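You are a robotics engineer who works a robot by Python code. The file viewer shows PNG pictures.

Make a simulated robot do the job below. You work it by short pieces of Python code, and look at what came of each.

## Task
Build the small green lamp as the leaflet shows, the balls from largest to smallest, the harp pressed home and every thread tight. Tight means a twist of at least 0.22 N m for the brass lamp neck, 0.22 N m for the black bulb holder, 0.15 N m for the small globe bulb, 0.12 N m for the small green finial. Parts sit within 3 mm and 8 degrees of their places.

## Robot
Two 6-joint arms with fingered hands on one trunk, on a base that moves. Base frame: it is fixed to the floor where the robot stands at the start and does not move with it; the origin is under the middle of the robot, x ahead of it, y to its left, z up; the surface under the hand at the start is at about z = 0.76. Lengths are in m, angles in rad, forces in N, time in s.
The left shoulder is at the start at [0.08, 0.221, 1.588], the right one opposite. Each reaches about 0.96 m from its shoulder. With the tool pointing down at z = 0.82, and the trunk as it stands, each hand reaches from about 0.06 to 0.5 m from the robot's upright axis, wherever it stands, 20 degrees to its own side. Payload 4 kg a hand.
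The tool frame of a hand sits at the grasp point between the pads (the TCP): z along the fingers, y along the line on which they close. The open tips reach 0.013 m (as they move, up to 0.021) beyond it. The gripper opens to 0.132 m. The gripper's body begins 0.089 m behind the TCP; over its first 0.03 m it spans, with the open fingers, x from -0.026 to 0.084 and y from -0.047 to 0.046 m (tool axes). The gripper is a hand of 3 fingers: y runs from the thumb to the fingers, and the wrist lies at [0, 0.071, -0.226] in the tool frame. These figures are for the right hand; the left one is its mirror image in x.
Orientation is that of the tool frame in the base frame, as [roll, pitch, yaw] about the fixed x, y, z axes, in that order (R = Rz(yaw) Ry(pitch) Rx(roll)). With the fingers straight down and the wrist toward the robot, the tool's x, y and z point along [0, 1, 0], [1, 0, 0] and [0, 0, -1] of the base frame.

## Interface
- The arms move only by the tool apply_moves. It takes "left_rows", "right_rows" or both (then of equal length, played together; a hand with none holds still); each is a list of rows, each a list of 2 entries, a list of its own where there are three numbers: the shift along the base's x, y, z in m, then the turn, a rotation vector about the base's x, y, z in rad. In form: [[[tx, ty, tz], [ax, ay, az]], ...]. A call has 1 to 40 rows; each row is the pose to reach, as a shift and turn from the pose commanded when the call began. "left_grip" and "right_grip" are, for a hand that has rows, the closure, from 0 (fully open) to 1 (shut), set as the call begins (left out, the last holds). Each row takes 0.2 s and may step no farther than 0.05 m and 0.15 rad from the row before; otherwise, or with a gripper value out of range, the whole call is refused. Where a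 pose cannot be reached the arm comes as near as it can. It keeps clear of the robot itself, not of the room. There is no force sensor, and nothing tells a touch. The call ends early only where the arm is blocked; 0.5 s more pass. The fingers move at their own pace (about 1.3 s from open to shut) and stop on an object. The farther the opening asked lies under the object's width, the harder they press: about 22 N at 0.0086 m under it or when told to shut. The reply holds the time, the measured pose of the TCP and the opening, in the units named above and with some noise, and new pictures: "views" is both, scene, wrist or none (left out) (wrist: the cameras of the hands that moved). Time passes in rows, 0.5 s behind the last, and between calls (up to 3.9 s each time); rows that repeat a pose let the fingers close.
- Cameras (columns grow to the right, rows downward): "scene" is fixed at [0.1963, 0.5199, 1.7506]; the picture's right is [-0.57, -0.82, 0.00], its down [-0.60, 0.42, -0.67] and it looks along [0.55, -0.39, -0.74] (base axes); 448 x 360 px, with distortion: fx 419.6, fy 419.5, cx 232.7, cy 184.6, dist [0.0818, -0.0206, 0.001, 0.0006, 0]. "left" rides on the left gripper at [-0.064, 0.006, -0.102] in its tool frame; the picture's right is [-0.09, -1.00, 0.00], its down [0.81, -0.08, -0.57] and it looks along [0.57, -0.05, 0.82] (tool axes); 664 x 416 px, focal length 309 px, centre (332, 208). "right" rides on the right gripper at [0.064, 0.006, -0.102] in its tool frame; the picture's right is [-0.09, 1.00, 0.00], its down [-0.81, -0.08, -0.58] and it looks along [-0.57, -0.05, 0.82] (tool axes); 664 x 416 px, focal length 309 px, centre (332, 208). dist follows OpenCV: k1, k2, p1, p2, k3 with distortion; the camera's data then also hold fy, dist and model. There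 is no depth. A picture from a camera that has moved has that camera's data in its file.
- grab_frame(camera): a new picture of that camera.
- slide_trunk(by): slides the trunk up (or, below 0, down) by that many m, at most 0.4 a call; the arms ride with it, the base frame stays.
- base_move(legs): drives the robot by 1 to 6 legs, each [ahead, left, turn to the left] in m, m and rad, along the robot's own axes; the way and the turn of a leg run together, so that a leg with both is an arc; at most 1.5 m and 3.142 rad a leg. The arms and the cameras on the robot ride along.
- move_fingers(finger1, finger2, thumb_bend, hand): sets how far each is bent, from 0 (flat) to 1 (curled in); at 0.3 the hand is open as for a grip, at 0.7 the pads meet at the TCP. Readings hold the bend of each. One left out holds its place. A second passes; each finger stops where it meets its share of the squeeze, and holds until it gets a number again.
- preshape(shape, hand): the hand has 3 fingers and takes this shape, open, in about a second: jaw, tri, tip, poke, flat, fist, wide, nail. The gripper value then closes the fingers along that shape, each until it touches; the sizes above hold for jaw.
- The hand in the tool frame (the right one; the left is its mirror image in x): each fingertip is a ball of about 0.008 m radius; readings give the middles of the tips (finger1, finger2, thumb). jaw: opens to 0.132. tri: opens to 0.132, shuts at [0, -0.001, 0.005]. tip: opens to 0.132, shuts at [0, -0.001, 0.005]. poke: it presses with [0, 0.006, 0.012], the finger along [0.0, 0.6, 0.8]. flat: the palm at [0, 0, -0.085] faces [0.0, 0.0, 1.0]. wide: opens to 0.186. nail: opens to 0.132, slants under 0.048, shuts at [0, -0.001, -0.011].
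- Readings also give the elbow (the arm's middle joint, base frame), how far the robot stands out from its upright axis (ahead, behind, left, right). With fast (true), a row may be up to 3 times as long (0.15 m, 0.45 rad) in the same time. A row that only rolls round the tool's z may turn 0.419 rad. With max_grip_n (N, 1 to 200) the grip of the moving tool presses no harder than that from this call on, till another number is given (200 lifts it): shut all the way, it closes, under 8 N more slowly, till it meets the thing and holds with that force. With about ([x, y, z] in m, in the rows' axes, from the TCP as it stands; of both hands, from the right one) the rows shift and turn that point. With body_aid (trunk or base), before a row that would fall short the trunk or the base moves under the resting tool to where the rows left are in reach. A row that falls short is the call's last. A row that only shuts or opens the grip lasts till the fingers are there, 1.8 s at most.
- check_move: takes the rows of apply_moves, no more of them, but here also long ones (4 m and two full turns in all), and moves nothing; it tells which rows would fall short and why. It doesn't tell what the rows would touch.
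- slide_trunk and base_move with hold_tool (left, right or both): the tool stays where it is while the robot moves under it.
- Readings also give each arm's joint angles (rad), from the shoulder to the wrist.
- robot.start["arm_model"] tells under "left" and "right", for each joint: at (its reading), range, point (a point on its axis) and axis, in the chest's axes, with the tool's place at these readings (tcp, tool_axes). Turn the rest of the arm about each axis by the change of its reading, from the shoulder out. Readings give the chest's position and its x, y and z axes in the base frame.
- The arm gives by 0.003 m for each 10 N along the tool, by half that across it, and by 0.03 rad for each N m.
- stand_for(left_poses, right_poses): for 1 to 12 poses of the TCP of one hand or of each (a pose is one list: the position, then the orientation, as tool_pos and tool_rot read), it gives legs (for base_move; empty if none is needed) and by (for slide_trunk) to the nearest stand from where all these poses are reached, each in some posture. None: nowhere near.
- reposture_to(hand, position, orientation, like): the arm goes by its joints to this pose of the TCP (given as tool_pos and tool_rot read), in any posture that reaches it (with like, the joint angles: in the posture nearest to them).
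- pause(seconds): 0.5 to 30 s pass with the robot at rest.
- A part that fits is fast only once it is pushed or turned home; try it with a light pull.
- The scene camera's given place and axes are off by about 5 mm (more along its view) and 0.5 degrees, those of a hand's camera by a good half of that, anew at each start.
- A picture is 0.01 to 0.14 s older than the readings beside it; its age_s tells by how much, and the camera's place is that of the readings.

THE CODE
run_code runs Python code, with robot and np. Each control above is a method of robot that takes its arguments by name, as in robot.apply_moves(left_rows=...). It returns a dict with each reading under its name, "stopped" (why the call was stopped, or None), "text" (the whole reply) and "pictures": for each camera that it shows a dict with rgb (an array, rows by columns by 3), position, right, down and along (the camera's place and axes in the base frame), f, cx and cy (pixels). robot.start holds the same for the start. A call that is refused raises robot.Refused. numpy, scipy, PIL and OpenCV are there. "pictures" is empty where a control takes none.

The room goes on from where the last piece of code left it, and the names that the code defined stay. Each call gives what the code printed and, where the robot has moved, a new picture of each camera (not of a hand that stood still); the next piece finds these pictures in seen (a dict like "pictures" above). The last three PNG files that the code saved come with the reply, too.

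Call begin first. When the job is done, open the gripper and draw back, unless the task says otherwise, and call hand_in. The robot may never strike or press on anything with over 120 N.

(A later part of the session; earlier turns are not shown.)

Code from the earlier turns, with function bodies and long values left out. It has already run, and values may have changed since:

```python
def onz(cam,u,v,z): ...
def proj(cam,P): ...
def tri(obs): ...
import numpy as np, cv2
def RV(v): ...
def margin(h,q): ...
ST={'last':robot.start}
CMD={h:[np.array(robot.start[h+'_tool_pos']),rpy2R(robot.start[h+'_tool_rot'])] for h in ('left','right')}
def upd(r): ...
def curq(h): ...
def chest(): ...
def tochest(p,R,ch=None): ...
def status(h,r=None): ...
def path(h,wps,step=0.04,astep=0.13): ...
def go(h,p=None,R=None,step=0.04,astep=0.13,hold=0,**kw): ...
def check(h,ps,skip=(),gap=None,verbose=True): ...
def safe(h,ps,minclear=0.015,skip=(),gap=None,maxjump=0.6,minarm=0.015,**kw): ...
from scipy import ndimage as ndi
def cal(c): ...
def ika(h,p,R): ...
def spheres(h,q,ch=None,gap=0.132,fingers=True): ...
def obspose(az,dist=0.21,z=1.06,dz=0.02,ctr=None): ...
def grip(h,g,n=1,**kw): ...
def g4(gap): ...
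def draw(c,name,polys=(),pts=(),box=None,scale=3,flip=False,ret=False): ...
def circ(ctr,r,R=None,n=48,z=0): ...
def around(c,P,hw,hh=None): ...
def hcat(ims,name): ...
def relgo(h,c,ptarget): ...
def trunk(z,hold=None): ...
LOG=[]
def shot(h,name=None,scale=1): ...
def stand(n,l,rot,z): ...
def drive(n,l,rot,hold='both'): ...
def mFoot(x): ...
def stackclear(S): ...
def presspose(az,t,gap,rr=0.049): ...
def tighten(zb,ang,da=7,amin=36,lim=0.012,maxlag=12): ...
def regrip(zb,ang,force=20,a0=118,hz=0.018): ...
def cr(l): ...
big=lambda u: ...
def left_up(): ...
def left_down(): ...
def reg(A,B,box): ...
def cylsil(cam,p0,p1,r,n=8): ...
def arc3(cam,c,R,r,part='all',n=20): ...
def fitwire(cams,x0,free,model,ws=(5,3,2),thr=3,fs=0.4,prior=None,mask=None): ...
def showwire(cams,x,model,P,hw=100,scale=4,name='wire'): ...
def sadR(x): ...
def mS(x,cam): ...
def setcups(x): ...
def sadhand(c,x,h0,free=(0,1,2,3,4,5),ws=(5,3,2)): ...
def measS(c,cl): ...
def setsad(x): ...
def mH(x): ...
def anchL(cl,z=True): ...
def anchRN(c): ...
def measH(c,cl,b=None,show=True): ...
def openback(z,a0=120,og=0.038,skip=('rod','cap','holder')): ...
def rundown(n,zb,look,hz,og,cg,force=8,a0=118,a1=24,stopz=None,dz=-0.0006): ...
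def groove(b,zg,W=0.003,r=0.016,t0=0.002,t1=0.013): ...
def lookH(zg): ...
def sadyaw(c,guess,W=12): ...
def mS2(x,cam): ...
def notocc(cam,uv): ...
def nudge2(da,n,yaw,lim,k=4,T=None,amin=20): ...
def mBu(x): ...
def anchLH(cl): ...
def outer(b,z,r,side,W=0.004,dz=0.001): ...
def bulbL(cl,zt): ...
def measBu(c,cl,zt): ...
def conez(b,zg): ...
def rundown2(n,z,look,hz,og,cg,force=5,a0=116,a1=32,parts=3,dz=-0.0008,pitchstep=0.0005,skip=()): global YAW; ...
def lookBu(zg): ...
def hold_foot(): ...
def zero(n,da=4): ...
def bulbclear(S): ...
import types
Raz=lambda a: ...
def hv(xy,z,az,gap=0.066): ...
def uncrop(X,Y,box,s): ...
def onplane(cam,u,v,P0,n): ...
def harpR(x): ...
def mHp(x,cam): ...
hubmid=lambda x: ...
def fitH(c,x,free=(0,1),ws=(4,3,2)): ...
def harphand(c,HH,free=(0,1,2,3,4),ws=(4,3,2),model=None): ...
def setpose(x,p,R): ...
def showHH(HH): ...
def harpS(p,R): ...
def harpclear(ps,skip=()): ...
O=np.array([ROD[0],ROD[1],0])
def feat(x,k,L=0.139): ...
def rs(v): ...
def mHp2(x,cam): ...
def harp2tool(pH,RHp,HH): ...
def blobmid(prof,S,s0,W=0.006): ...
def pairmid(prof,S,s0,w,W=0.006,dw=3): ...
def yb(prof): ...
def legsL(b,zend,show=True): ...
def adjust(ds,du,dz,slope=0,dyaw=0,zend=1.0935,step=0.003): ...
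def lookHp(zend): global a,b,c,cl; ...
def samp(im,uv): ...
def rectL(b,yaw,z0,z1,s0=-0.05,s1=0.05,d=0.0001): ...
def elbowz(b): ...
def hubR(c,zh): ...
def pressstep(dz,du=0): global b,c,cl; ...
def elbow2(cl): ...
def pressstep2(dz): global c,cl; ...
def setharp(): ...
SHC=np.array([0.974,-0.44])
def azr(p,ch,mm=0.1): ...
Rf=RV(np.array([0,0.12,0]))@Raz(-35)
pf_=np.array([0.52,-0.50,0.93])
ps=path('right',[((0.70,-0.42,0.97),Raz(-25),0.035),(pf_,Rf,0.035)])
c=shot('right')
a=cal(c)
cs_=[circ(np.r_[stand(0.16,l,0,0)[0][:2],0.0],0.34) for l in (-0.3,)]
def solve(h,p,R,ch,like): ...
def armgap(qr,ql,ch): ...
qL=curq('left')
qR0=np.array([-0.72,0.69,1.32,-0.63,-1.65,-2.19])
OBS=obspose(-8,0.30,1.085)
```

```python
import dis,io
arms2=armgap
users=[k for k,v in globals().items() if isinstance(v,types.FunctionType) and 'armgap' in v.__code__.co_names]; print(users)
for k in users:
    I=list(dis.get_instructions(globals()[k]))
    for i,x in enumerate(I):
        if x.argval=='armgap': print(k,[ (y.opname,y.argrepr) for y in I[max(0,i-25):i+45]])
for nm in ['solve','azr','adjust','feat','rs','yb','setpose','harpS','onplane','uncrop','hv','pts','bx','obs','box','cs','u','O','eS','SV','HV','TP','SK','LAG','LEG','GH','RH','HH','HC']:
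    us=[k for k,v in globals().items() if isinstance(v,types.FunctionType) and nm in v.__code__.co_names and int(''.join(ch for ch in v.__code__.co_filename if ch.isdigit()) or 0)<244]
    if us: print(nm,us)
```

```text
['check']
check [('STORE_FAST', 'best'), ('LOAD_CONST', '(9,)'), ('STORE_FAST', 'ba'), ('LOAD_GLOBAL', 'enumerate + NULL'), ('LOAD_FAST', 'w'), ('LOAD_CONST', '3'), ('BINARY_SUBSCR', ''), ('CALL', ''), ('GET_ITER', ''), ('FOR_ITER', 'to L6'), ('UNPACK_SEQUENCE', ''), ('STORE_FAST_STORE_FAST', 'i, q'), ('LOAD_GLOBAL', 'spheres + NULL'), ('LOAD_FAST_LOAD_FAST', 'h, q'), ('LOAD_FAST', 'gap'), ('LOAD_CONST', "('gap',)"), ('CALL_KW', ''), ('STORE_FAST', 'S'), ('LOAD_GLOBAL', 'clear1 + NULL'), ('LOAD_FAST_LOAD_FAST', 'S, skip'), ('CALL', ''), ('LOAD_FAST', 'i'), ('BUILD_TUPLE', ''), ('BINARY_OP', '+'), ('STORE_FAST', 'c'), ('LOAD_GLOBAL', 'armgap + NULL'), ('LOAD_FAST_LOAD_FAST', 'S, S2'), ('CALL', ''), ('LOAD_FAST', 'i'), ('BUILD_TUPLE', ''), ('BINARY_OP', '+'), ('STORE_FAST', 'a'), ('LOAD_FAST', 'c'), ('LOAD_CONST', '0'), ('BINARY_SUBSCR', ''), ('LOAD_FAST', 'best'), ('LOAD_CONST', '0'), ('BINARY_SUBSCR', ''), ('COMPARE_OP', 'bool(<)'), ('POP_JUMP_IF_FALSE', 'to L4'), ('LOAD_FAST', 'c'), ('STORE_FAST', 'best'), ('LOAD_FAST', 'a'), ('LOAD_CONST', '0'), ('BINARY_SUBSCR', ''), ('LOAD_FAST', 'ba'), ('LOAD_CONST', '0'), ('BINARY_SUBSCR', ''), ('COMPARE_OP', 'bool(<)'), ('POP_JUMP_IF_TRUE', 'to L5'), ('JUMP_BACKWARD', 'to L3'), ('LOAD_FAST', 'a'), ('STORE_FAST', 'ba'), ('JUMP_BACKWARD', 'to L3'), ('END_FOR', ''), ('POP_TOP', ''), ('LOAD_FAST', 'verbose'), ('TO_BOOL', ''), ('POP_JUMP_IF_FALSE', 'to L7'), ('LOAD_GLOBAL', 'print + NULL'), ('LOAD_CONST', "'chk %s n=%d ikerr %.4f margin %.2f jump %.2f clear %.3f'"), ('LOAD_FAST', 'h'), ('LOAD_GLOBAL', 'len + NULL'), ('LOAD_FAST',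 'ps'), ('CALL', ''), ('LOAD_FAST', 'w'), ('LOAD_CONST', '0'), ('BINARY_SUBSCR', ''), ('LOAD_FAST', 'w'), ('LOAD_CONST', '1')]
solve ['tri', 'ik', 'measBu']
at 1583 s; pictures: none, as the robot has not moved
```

```python
def armgap(S,S2):
    A=np.array([s[0] for s in S]); B=np.array([s[0] for s in S2]); D=np.linalg.norm(A[:,None]-B[None],axis=2)-np.array([s[1] for s in S])[:,None]-np.array([s[1] for s in S2])[None]
    i,j=np.unravel_index(D.argmin(),D.shape); return (float(D[i,j]),S[i][2],'other-'+S2[j][2])
def arms2(qr,ql,ch): return armgap(spheres('right',qr,ch),spheres('left',ql,ch))
OBS=obspose(-8,0.30,1.085)
safe('left',path('left',[(OBS[0],OBS[1],0.03)]),minclear=0.01); go('left',hold=1)
safe('right',path('right',[((0.70,-0.42,0.99),Raz(-10),0.035),((0.80,-0.38,1.00),Raz(20),0.035)]),gap=0.05,minclear=0.01)
drive(0.15,-0.30,0.3); status('right'); status('left'); print(chest()[0])
```

```text
chk left n=4 ikerr 0.0000 margin 0.36 jump 0.07 clear 0.084 ('thnailtip', 'pl3', 0) arms 0.300 ('fore', 'other-upper', 0) qend [-0.29 -0.62  2.21 -0.97 -0.91 -0.95]
chk right n=11 ikerr 0.0000 margin 0.28 jump 0.07 clear 0.117 ('thnailtip', 'shade', 10) arms 0.301 ('upper', 'other-fore', 6) qend [ 0.19  0.45  1.12 -0.66 -1.32 -1.88]
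base [0.1907, -0.2777, 0.424] target [ 0.1875 -0.2782] 0.429 None [0.564, 0.29, 0.372, 0.418]
right t 1593.0 pos [ 0.7977 -0.3818  0.9992] err [0. 0. 0.] rerr [0. 0. 0.] gap 0.05 q [0.126, 0.154, 0.0, 1.543, -0.7, -1.632, -1.684] stop None
left t 1593.0 pos [0.5197 0.1708 1.0914] err [0. 0. 0.] rerr [0. 0. 0.] gap 0.1315 q [0.377, -0.403, 0.0, 2.091, 0.236, -0.581, -2.37] stop None
[ 0.1896 -0.2761  1.5855]
at 1593 s; pictures: scene, right, left
```

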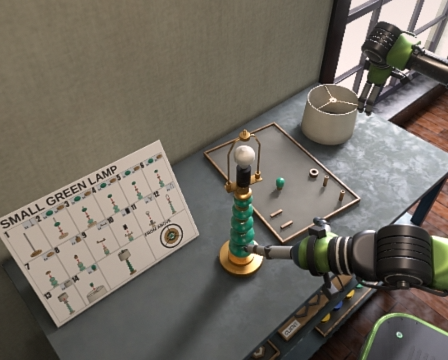

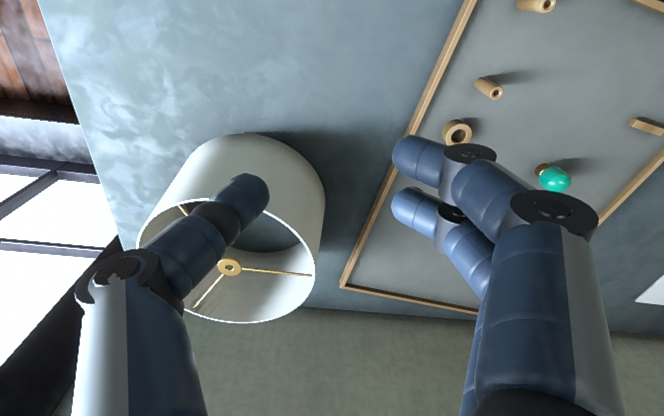

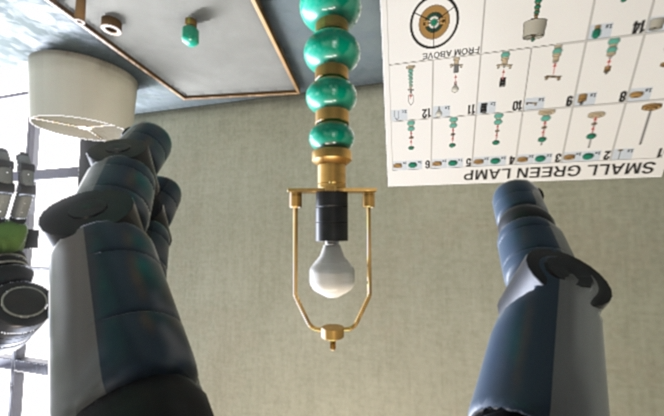

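```python
ch=(chest()[0]*[1,1,0]+[0,0,1.45],chest()[1]); ql=solve('left',*CMD['left'],ch,curq('left')); print(ql,margin('left',ql))
trunk(1.45,hold='both'); status('left'); status('right')
SV=[]
def sv(xy,z,az,gap=0.05,mc=0.01):
    safe('right',path('right',[((xy[0],xy[1],z),Raz(az),0.03)]),gap=gap,minclear=mc); go('right',hold=1); c=shot('right'); SV.append(c); return c
c=sv(SHC+Raz(60)[:2,0]*0.02,0.96,60)
c=sv(SHC+Raz(10)[:2,0]*0.07,0.93,10)
c=sv(SHC,0.935,10)
Ps=np.r_[SHC,0.88]
hcat([draw(cal(c),None,box=around(cal(c),Ps,60,60),scale=5.4,flip=True,ret=True) for c in SV],'a')
```

```text
[ 0.3737 -0.303   2.4223  0.1511 -1.0062 -2.2507] 0.14328797816736527
trunk [0.1897, -0.2761, 1.4496] None
left t 1595.6 pos [0.5192 0.1719 1.093 ] err [0. 0. 0.] rerr [0. 0. 0.] gap 0.1315 q [0.379, -0.312, 0.0, 2.436, 0.154, -1.011, -2.255] stop None
right t 1595.6 pos [ 0.7963 -0.3812  0.9995] err [0. 0. 0.] rerr [0. 0. 0.] gap 0.05 q [0.126, 0.227, 0.0, 1.854, -0.754, -1.922, -1.944] stop None
chk right n=7 ikerr 0.0000 margin 0.19 jump 0.11 clear 0.058 ('thnailtip', 'shade', 6) arms 0.293 ('upper', 'other-upper', 0) qend [ 0.38  0.5   1.32 -0.38 -1.23 -2.55]
chk right n=7 ikerr 0.0000 margin 0.34 jump 0.14 clear 0.028 ('f2nailtip', 'shade', 6) arms 0.308 ('upper', 'other-upper', 6) qend [ 0.31  0.47  1.28 -0.7  -1.67 -1.73]
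chk right n=3 ikerr 0.0000 margin 0.37 jump 0.16 clear 0.030 ('f1nailtip', 'shade', 0) arms 0.312 ('upper', 'other-upper', 0) qend [ 0.3   0.71  0.88 -0.7  -1.56 -1.62]
at 1602 s; pictures: scene, right, a.png
```

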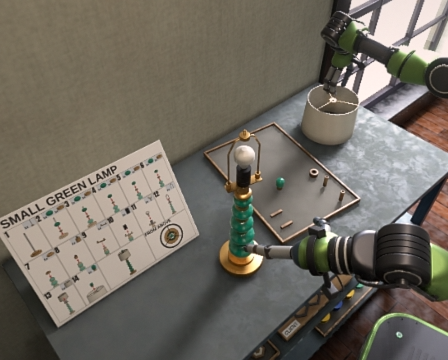

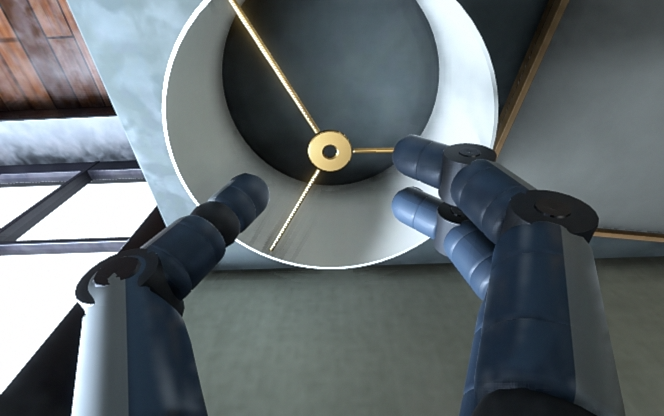

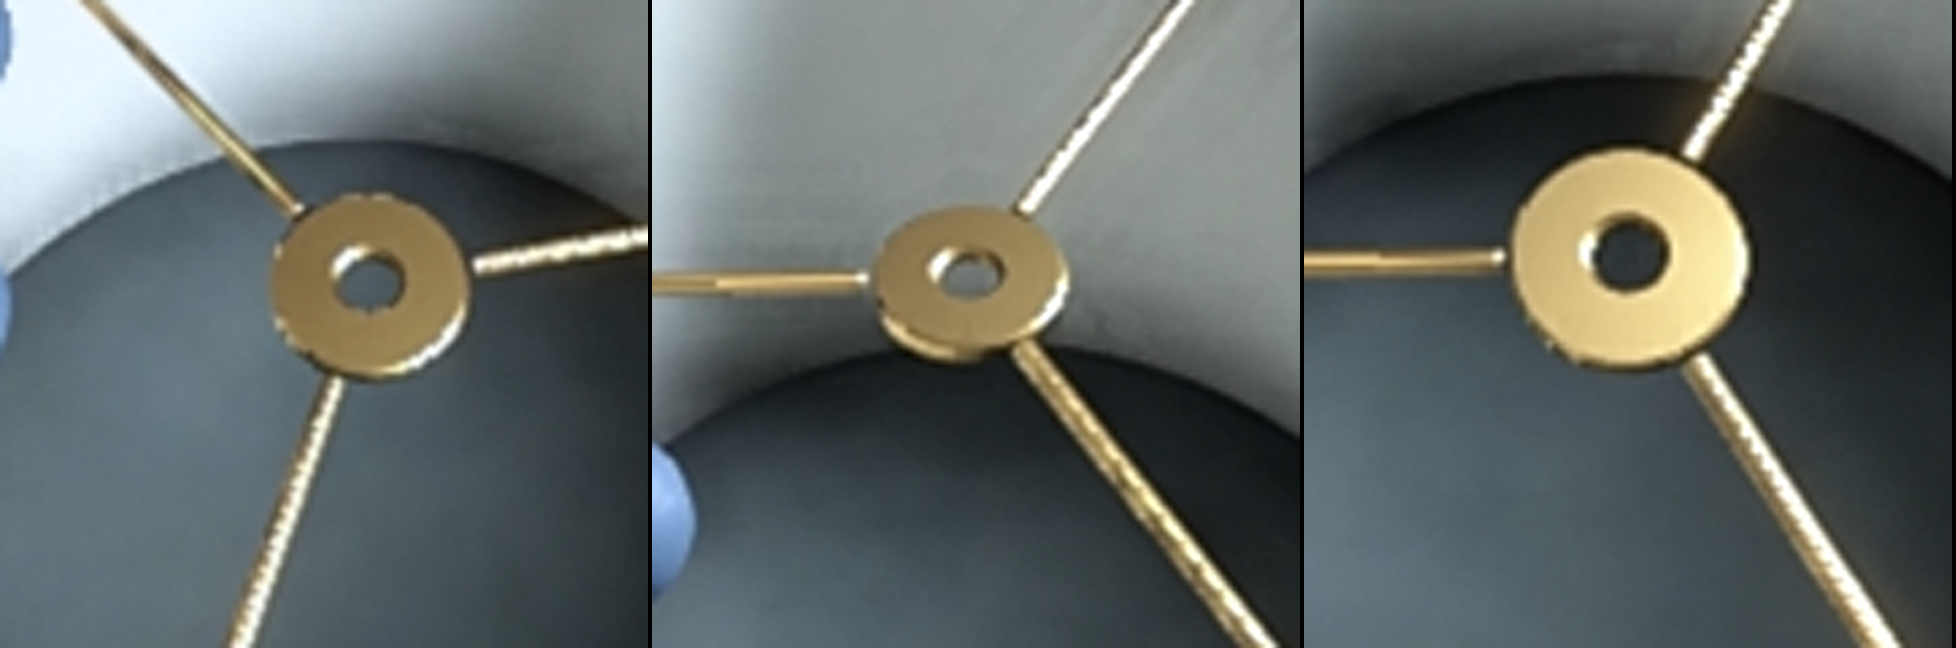

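```python
camsS=[cal(c) for c in SV]
bxs=[around(c,Ps,60,60) for c in camsS]
Pw,rr_=tri([(camsS[0],*uncrop(369,277,bxs[0],5.4)),(camsS[1],*uncrop(968-652,271,bxs[1],5.4)),(camsS[2],*uncrop(1628-1304,252,bxs[2],5.4))]); print(Pw,rr_)
# x: washer top centre, yaw, tilts, 6 rw,7 th,8 rhole,9 rspoke,10 zspoke,11 Rtop,12 ztop,13 Rbot,14 zbot
def mSh(x,cam,rim=True):
    c=x[:3]; R=harpR(x); rw,th,rh,rs_,zs,Rt,zt,Rb,zb=x[6:15]; Z=R[:,2]; out=[]
    out.append(arc3(cam,c,R,rw-0.0002,'far',22)); out.append(arc3(cam,c-Z*th,R,rw-0.0002,'near',22)); out.append(arc3(cam,c,R,rh,'near',10))
    for k in range(3):
        d=R@[np.cos(k*2*np.pi/3),np.sin(k*2*np.pi/3),0]; out+=cylsil(cam,c+d*0.017+Z*zs,c+d*0.07+Z*zs,rs_,14)
    if rim: out.append(arc3(cam,c+Z*zt,R,Rt,'far',40))
    return out
xSh=np.r_[Pw,np.radians(100),0,0,0.013,0.003,0.004,0.0013,-0.0015,0.083,0.0,0.09,-0.118]
a=camsS[2]
for uv in [(163,110),(330,268),(498,150)]: print(np.linalg.norm((onz(a,*uv,Pw[2])-Pw)[:2]))
for uv in [(222,70),(330,185),(440,70)]: print(np.linalg.norm((onz(a,*uv,0.76)-Pw)[:2]))
showwire(camsS[:2],xSh,mSh,xSh[:3],hw=170,scale=2.9,name='a')
```

```text
[ 0.9815 -0.4391  0.8809] [[0.3, -0.5], [-0.7, 0.1], [1.0, 0.6]]
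0.0889168318774866
0.0904754680424667
0.09258965079310237
0.09373440504398384
0.09240246480968638
0.0936792656483391
at 1602 s; pictures: a.png
```

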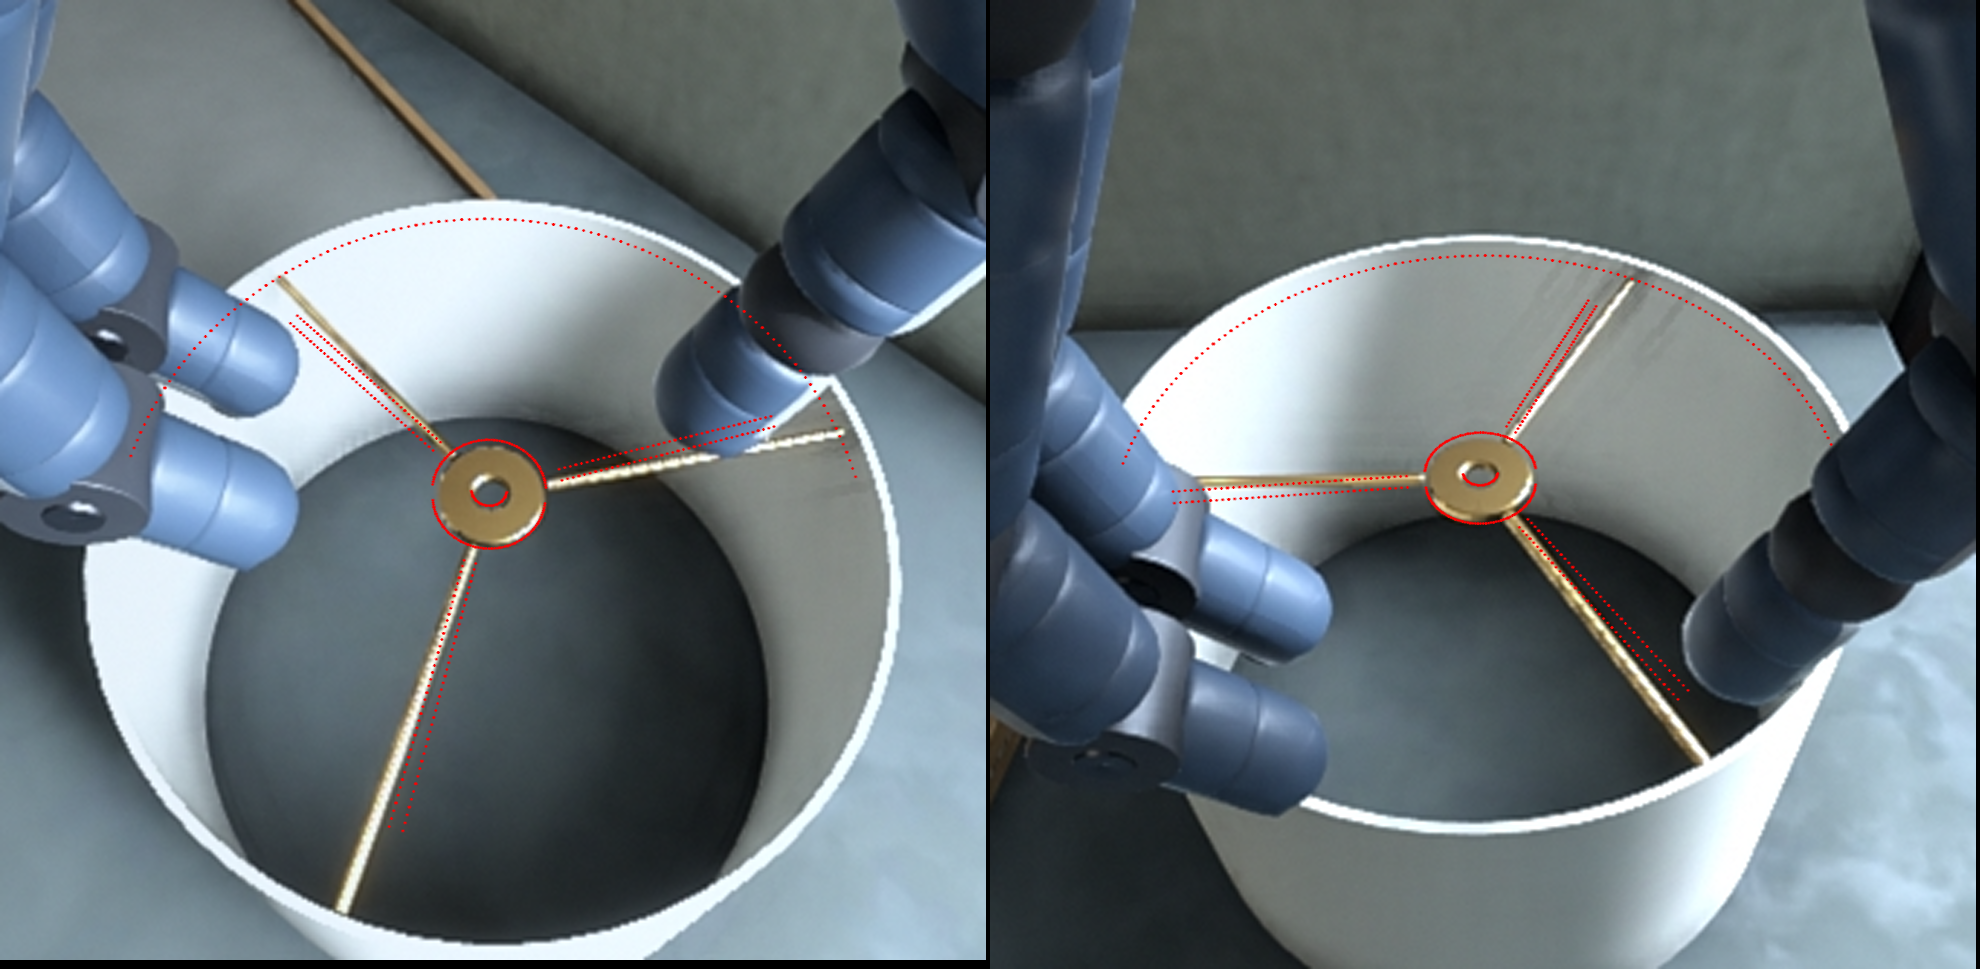

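```python
def mSh(x,cam,rim=True,ns=0.05):
    c=x[:3]; R=harpR(x); rw,th,rh,rs_,zs,Rt,zt,Rb,zb=x[6:15]; Z=R[:,2]; out=[]
    out.append(arc3(cam,c,R,rw-0.0002,'far',22)); out.append(arc3(cam,c-Z*th,R,rw-0.0002,'near',22)); out.append(arc3(cam,c,R,rh,'near',10))
    for k in range(3):
        d=R@[np.cos(k*2*np.pi/3),np.sin(k*2*np.pi/3),0]; out+=cylsil(cam,c+d*0.017+Z*zs,c+d*ns+Z*zs,rs_,12)
    if rim: out.append(arc3(cam,c+Z*zt,R,Rt,'far',40)[9:-9]); out.append(arc3(cam,c+Z*zb,R,Rb,'far',40)[10:-10]); out.append(arc3(cam,c+Z*zt,R,Rt-0.002,'near',40)[9:-9])
    return out
x0=np.r_[Pw,np.radians(96),0,0,0.0122,0.003,0.004,0.0013,-0.0015,0.0875,0.003,0.093,-0.1209]
x0,e=fitwire(camsS,x0,[0,1,2,3,11,12,13],mSh,ws=(5,3,2)); print(np.round(x0,4),e)
for it in range(2):
    cs=[]
    for c in camsS:
        x,e=fitwire([c],x0,[0,1],mSh,ws=(3,2)); d=dict(c); d['position']=c['position']-(x[:3]-x0[:3]); cs.append(d)
    x0,e=fitwire(cs,x0,[0,1,2,3,6,7,8,9,10,11,12,13],mSh,ws=(2,2)); print(np.round(x0,4),np.degrees(x0[3]),e)
xSh=x0
showwire(cs[:2],xSh,mSh,xSh[:3],hw=170,scale=2.9,name='a'); showwire(cs,xSh,lambda x,c:mSh(x,c,False),xSh[:3],hw=32,scale=10,name='b')
```

```text
[ 0.9816 -0.4396  0.8796  1.6718  0.      0.      0.0122  0.003   0.004   0.0013 -0.0015  0.0872  0.0049  0.0928 -0.1209] 0.40192308907850016
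[ 0.9818 -0.4398  0.8793  1.6733  0.      0.      0.0123  0.0001  0.0042  0.0009 -0.0008  0.0871  0.0051  0.093  -0.1209] 95.87479379295995 0.23693294263039483
[ 0.9817 -0.4398  0.8793  1.6741  0.      0.      0.0122 -0.0002  0.0041  0.0009 -0.0007  0.0871  0.0052  0.093  -0.1209] 95.91728084967656 0.2084234535799381
at 1602 s; pictures: a.png, b.png
```

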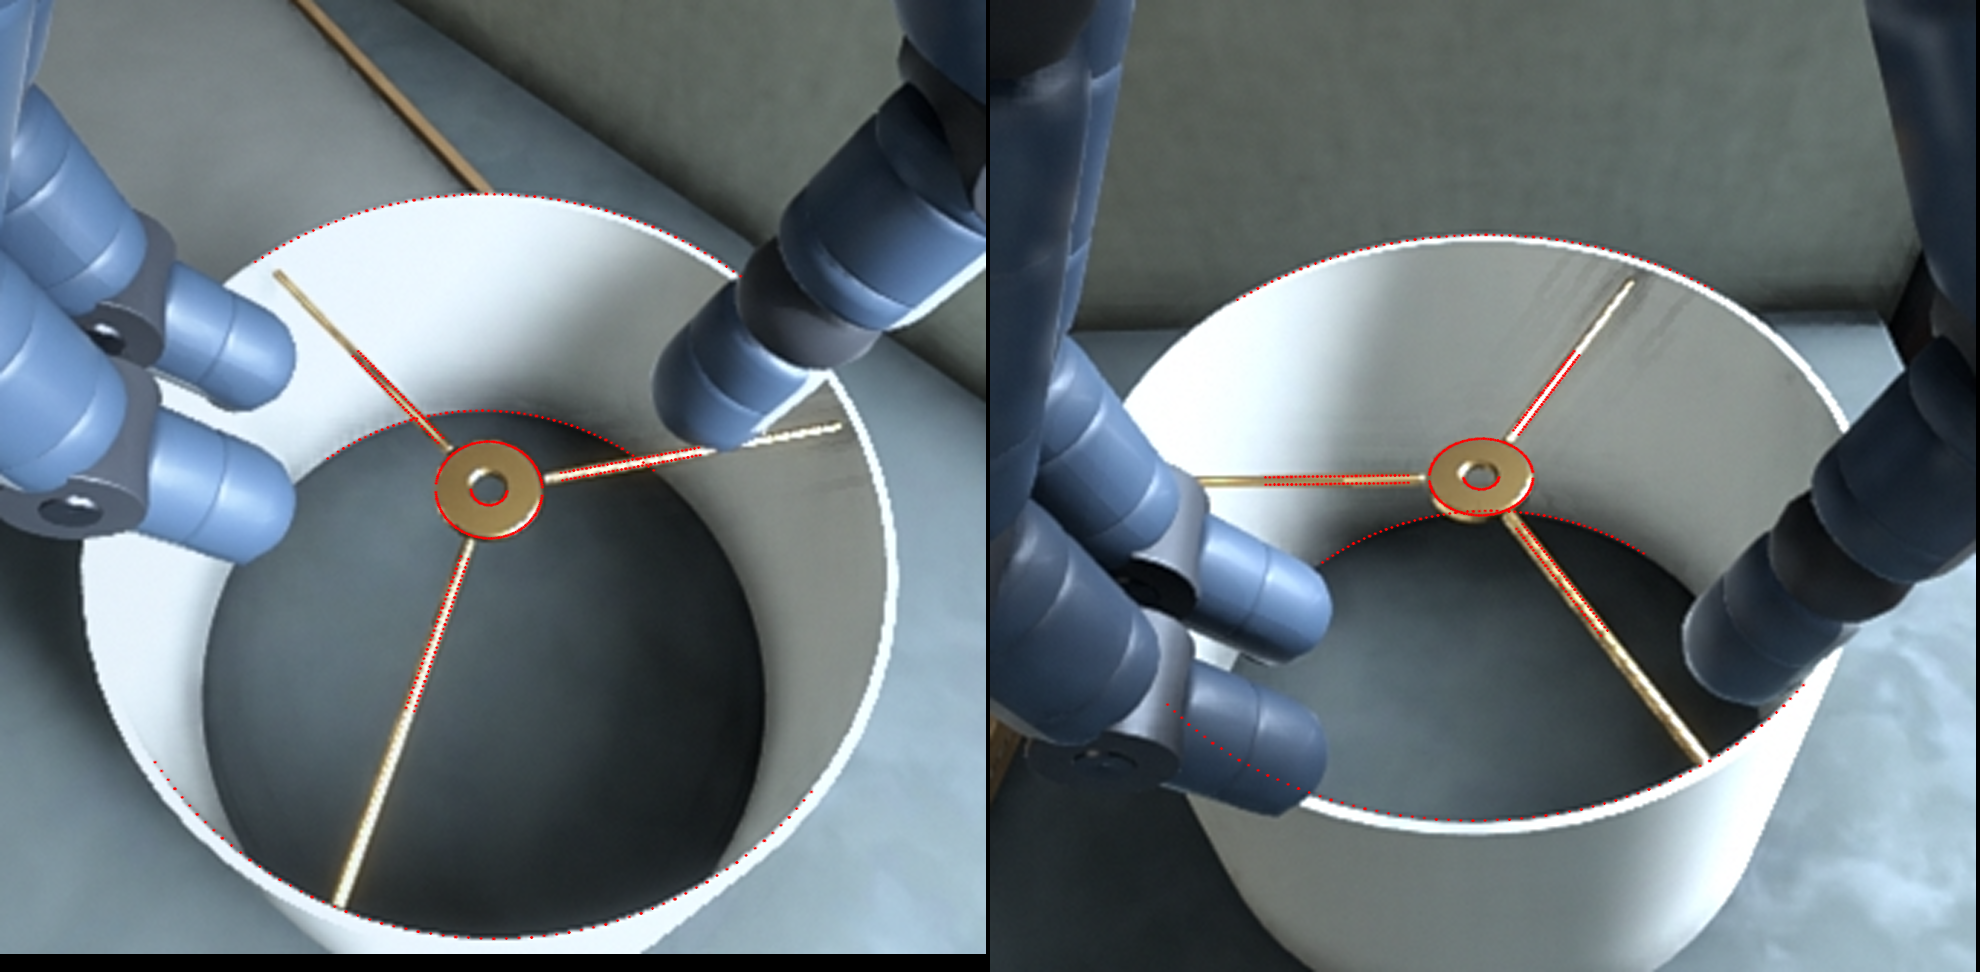

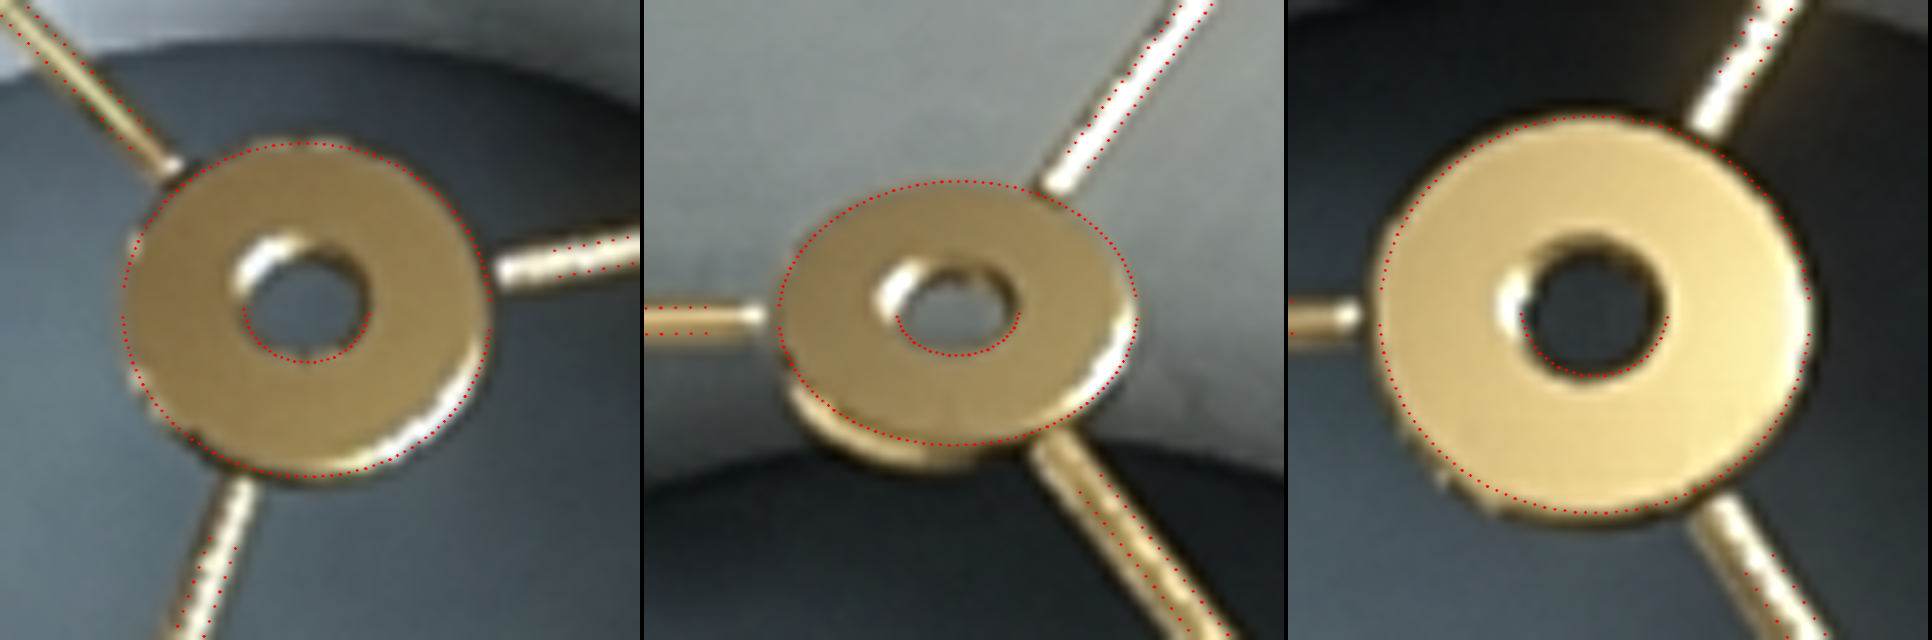

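```python
xSh[2]=0.8798; xSh[6]=0.0125; xSh[7]=0.0; xSh[9]=0.0010; xSh[10]=-0.0012; xSh[12]=0.0047; xSh[14]=-0.1198
mSh0=lambda x,c:mSh(x,c,False)
def fitS(c,x,free=(0,1),ws=(4,3,2),model=mSh): return fitwire([cal(c)],x,list(free),model,ws=ws,mask=notocc)
AZS=np.degrees(xSh[3])-90; RS=Raz(AZS); GW=np.array([0,0.002,0.0002])
grip('right',g4(0.040),n=1)
pc=xSh[:3]-RS@GW+[0.002,0,0.001]
safe('right',path('right',[(pc+[0,0,0.028],RS,0.015)]),gap=0.04,skip=('shade',)); go('right',hold=1); status('right')
c=shot('right'); x,e=fitS(c,xSh,(0,1,2,3)); print(x[:3],np.degrees(x[3]),e); x,e=fitS(c,xSh,(0,1,3)); print(x[:3],np.degrees(x[3]),e); pc=relgo('right',c,x[:3]-RS@GW); print(pc)
safe('right',path('right',[(pc+[0,0,0.016],RS,0.008)]),gap=0.04,skip=('shade',)); go('right',hold=1); status('right')
c=shot('right'); x,e=fitS(c,xSh,(0,1,2,3)); print(x[:3],np.degrees(x[3]),e); x,e=fitS(c,xSh,(0,1,3)); print(x[:3],np.degrees(x[3]),e); pc2=relgo('right',c,x[:3]-RS@GW); print(pc2)
showwire([cal(c)],x,mSh,x[:3],hw=130,scale=4,name='a')
```

```text
chk right n=2 ikerr 0.0000 margin 0.48 jump 0.14 clear 0.132 ('thnailtip', 'table', 1) arms 0.321 ('upper', 'other-upper', 0) qend [ 0.3   0.81  0.63 -0.7  -1.48 -1.47]
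right t 1604.6 pos [ 0.9865 -0.4416  0.9091] err [2.6 0.2 0.1] rerr [-0.002  0.004  0.003] gap 0.039 q [0.309, 0.798, 0.0, 0.653, -0.702, -1.487, -1.485] stop None
[ 0.9828 -0.4398  0.877 ] 96.44391883536575 0.24157715893634565
[ 0.9815 -0.4399  0.8798] 96.45755760268817 0.5403267159331161
[ 0.9793 -0.4416  0.8799]
chk right n=2 ikerr 0.0000 margin 0.54 jump 0.03 clear 0.119 ('f1nailtip', 'table', 1) arms 0.323 ('upper', 'other-upper', 1) qend [ 0.3   0.8   0.61 -0.7  -1.46 -1.45]
right t 1606.0 pos [ 0.9813 -0.4405  0.8955] err [ 2.   1.1 -0.4] rerr [-0.002  0.004  0.003] gap 0.039 q [0.307, 0.785, 0.0, 0.635, -0.703, -1.464, -1.466] stop None
[ 0.9854 -0.4388  0.8745] 96.81092577808835 0.34634221629268314
[ 0.982  -0.439   0.8798] 96.79438014929286 0.5059235484115455
[ 0.9797 -0.4413  0.8809]
at 1606 s; pictures: scene, right, a.png
```

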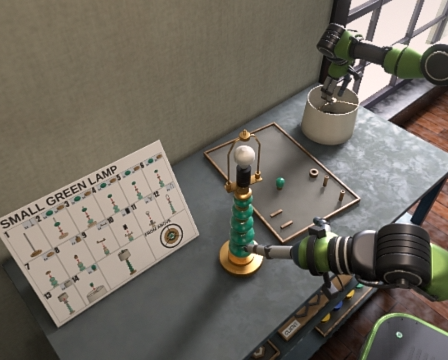

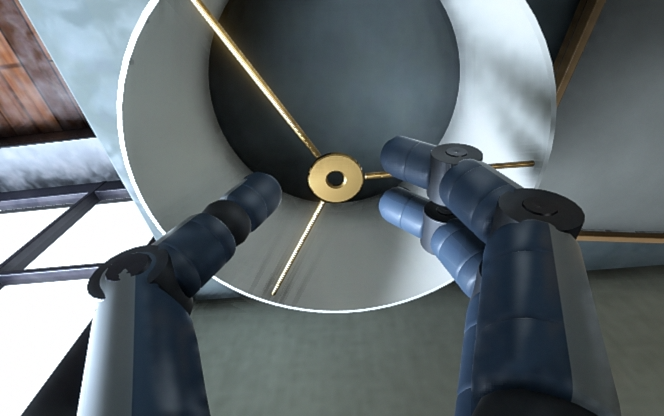

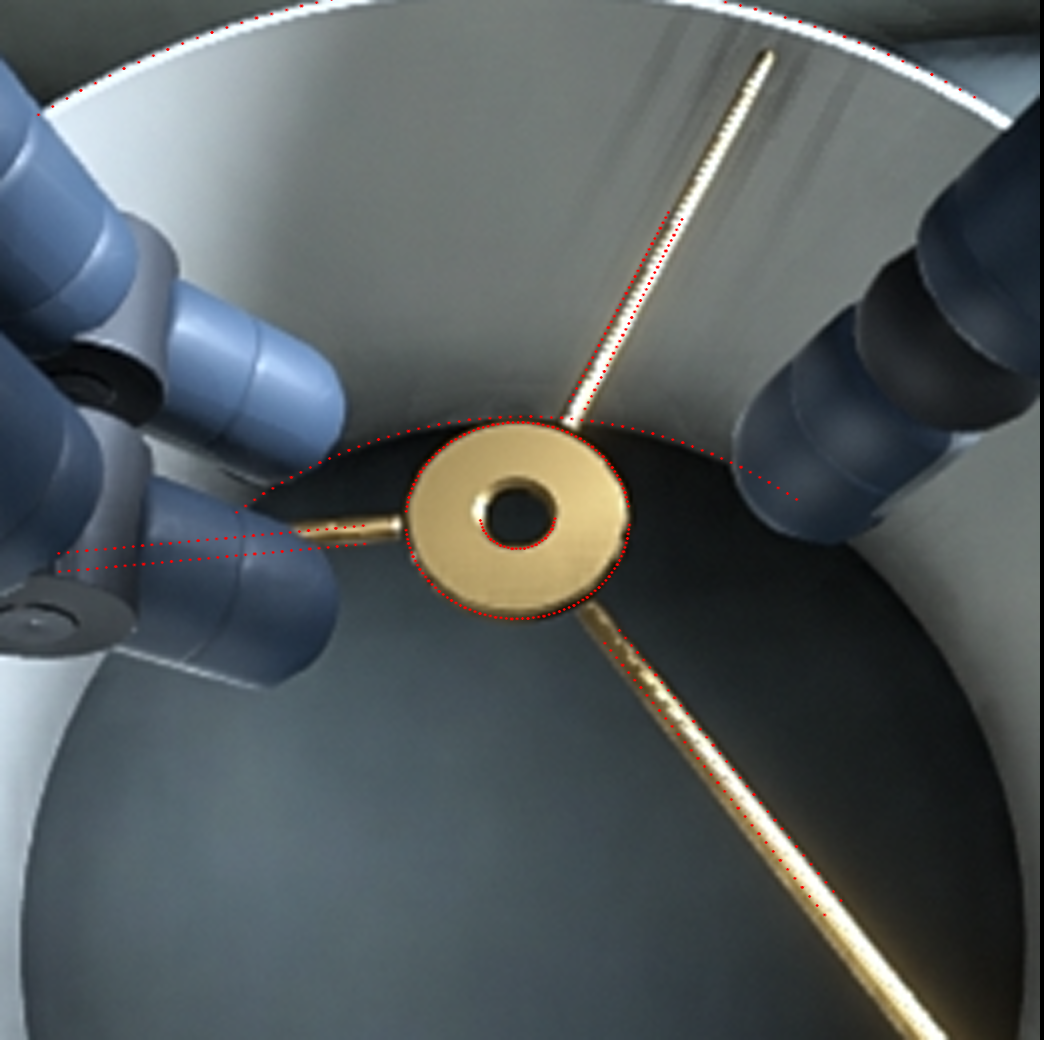

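```python
def fingermask(cam,uv):
    im=cam['rgb'].astype(float); blue=((im[...,2]-im[...,0])>22)&(im[...,2]>1.35*im[...,0]); m=ndi.maximum_filter(blue.astype(float),7); return samp(m,uv)<0.5
def mShR(x,cam):
    c=x[:3]; R=harpR(x); Z=R[:,2]; out=mSh(x,cam,False)[:3]
    for k in (1,2):
        d=R@[np.cos(k*2*np.pi/3),np.sin(k*2*np.pi/3),0]; out+=cylsil(cam,c+d*0.02+Z*x[10],c+d*0.075+Z*x[10],x[9],14)
    P=circ(c+Z*x[12],x[11],R,n=200); uv=proj(cam,P)
    ok=(uv[:,1]>3)&(uv[:,1]<413)&((uv[:,1]<130)|((uv[:,0]>225)&(uv[:,0]<440)&(uv[:,1]>262)))
    lab,n=ndi.label(ok)
    return out,P,lab,n
class ShadeModel:
    "freezes which rim points are used"
    def __init__(s,x,cams): s.sel={id(c['rgb']):mShR(x,c)[2:] for c in cams}
    def __call__(s,x,cam):
        out,P,_,_=mShR(x,cam); lab,n=s.sel[id(cam['rgb'])]; return out+[P[lab==i] for i in range(1,n+1) if (lab==i).sum()>3]
cc=[cal(k) for k in [SV[2]]+LOG[-2:]]
for k in cc:
    M=ShadeModel(xSh,[k]); x,e=fitwire([k],xSh,[0,1,2,3],M,ws=(4,3,2)); p_,R_=k['tool']; print(np.round(x[:3],4),np.degrees(x[3]).round(1),round(e,2),'in tool',np.round(R_.T@(x[:3]-p_)*1e3,1))
showwire([k],x,M,x[:3],hw=240,scale=2.4,name='a')
```

```text
[ 0.9808 -0.4397  0.881 ] 96.4 0.35 in tool [-5.2 -0.6 54.6]
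[ 0.9814 -0.44    0.8803] 95.9 0.29 in tool [ 4.6  2.6 28.8]
[ 0.9824 -0.4393  0.8795] 95.9 0.34 in tool [-0.9  2.  15.4]
at 1606 s; pictures: a.png
```

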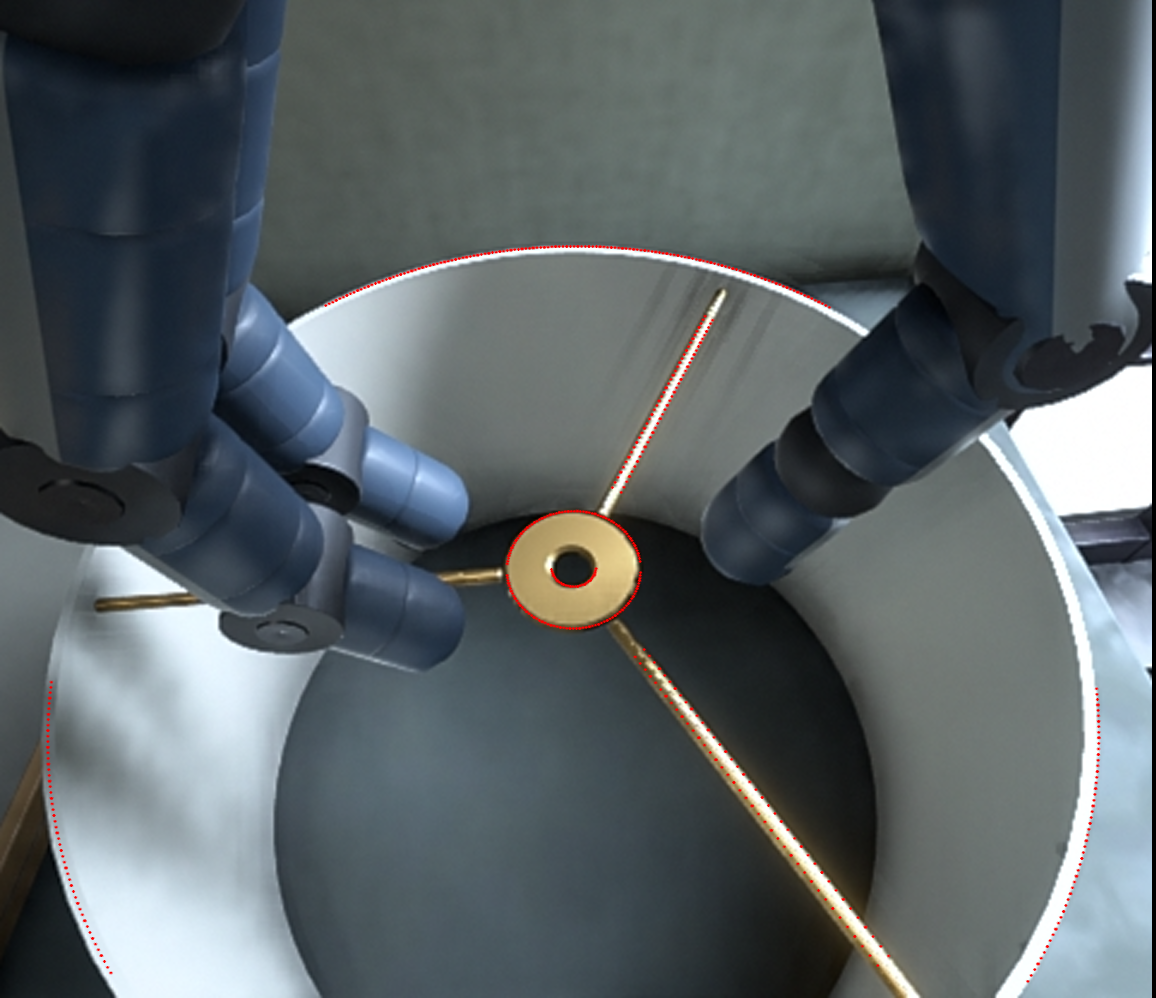

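```python
def shadehand(c,HS_,free=(0,1,2,3),ws=(4,3,2)):
    k=cal(c); p_,R_=k['tool']; x=setpose(xSh,p_+R_@HS_[0],R_@HS_[1]); M=ShadeModel(x,[k]); x,e=fitwire([k],x,list(free),M,ws=ws)
    H=(R_.T@(x[:3]-p_),R_.T@harpR(x)); print('  washer in tool',np.round(H[0]*1e3,1),'axis',np.round(H[1][:,2],3),'e %.2f'%e,'world tilt',np.round(x[4:6],3),np.round(np.array(ST['last']['right_fingertips'])[:,1:]*1000,1).tolist()); return x,H,k,M
go('right',CMD['right'][0]+RS@np.array([-0.0008,0,0.0152]),step=0.004,hold=1); status('right')
HSh=(GW.copy(),R_.T@harpR(x)); c=shot('right'); x,HSh,k,M=shadehand(c,HSh); cS0=c
showwire([k],x,M,x[:3],hw=110,scale=4.5,name='a')
```

```text
right t 1608.0 pos [ 0.9829 -0.4419  0.8815] err [ 2.8 -0.3  0.8] rerr [-0.002  0.004  0.003] gap 0.039 q [0.307, 0.826, 0.0, 0.511, -0.71, -1.401, -1.41] stop None
  washer in tool [ 0.7  1.9 -0.2] axis [ 0.004 -0.001 -1.   ] e 0.21 world tilt [ 0. -0.] [[28.2, 5.1], [28.3, 6.2], [-29.2, 5.1]]
at 1608 s; pictures: scene, right, a.png
```

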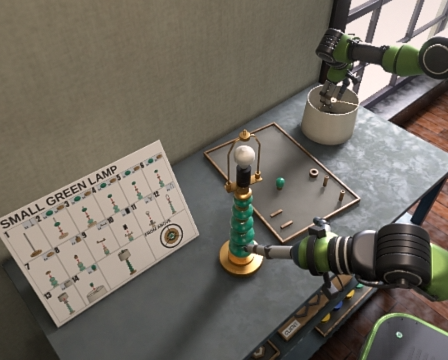

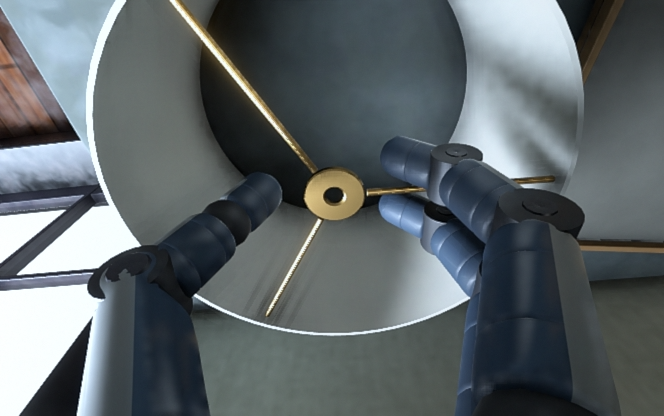

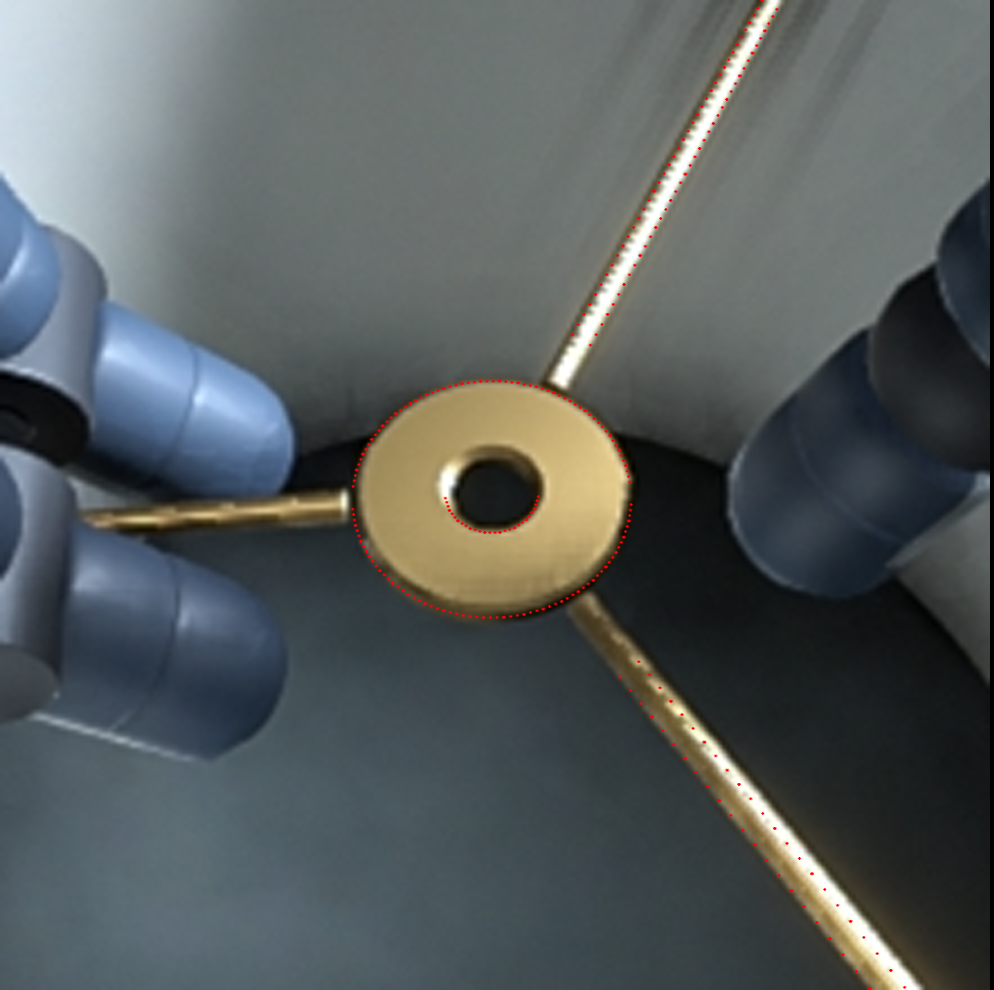

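```python
go('right',CMD['right'][0]+RS@np.array([0.0005,0,-0.0003]),step=0.004)
r=grip('right',g4(0.0125),n=3,max_grip_n=10); print(r['right_finger_gap'])
c=shot('right'); x,HSh,k,M=shadehand(c,HSh,(0,1,2,3,4,5))
go('right',CMD['right'][0]+[0,0,0.010],step=0.003,hold=1); status('right')
c=shot('right'); x,HSh,k,M=shadehand(c,HSh,(0,1,2,3,4,5))
for i in range(2):
    upd(robot.pause(seconds=4)); c=shot('right'); x,HSh,k,M=shadehand(c,HSh,(0,1,2,3,4,5))
showwire([k],x,M,x[:3],hw=110,scale=4.5,name='a')
```

```text
0.0146
  washer in tool [-0.3  2.3 -1. ] axis [-0.001 -0.011 -1.   ] e 0.63 world tilt [ 0.005 -0.009] [[14.4, 4.6], [13.6, 4.8], [-14.4, 3.4]]
right t 1612.1 pos [ 0.9824 -0.4406  0.8914] err [2.8 1.  0.4] rerr [-0.002  0.004  0.003] gap 0.0135 q [0.307, 0.792, 0.0, 0.607, -0.705, -1.45, -1.454] stop None
  washer in tool [-1.3  3.7  0.2] axis [-0.006  0.008 -1.   ] e 0.60 world tilt [0.01  0.009] [[13.6, 4.0], [13.4, 4.4], [-13.9, 3.9]]
  washer in tool [-0.3  4.  -1.2] axis [-0.038 -0.056 -0.998] e 0.24 world tilt [ 0.042 -0.055] [[15.0, 5.4], [14.2, 5.6], [-13.9, 3.9]]
  washer in tool [-1.3  3.6 -2.1] axis [-0.04  -0.059 -0.997] e 0.36 world tilt [ 0.044 -0.058] [[13.3, 3.9], [12.1, 4.4], [-11.9, 3.6]]
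at 1620 s; pictures: scene, right, a.png
```

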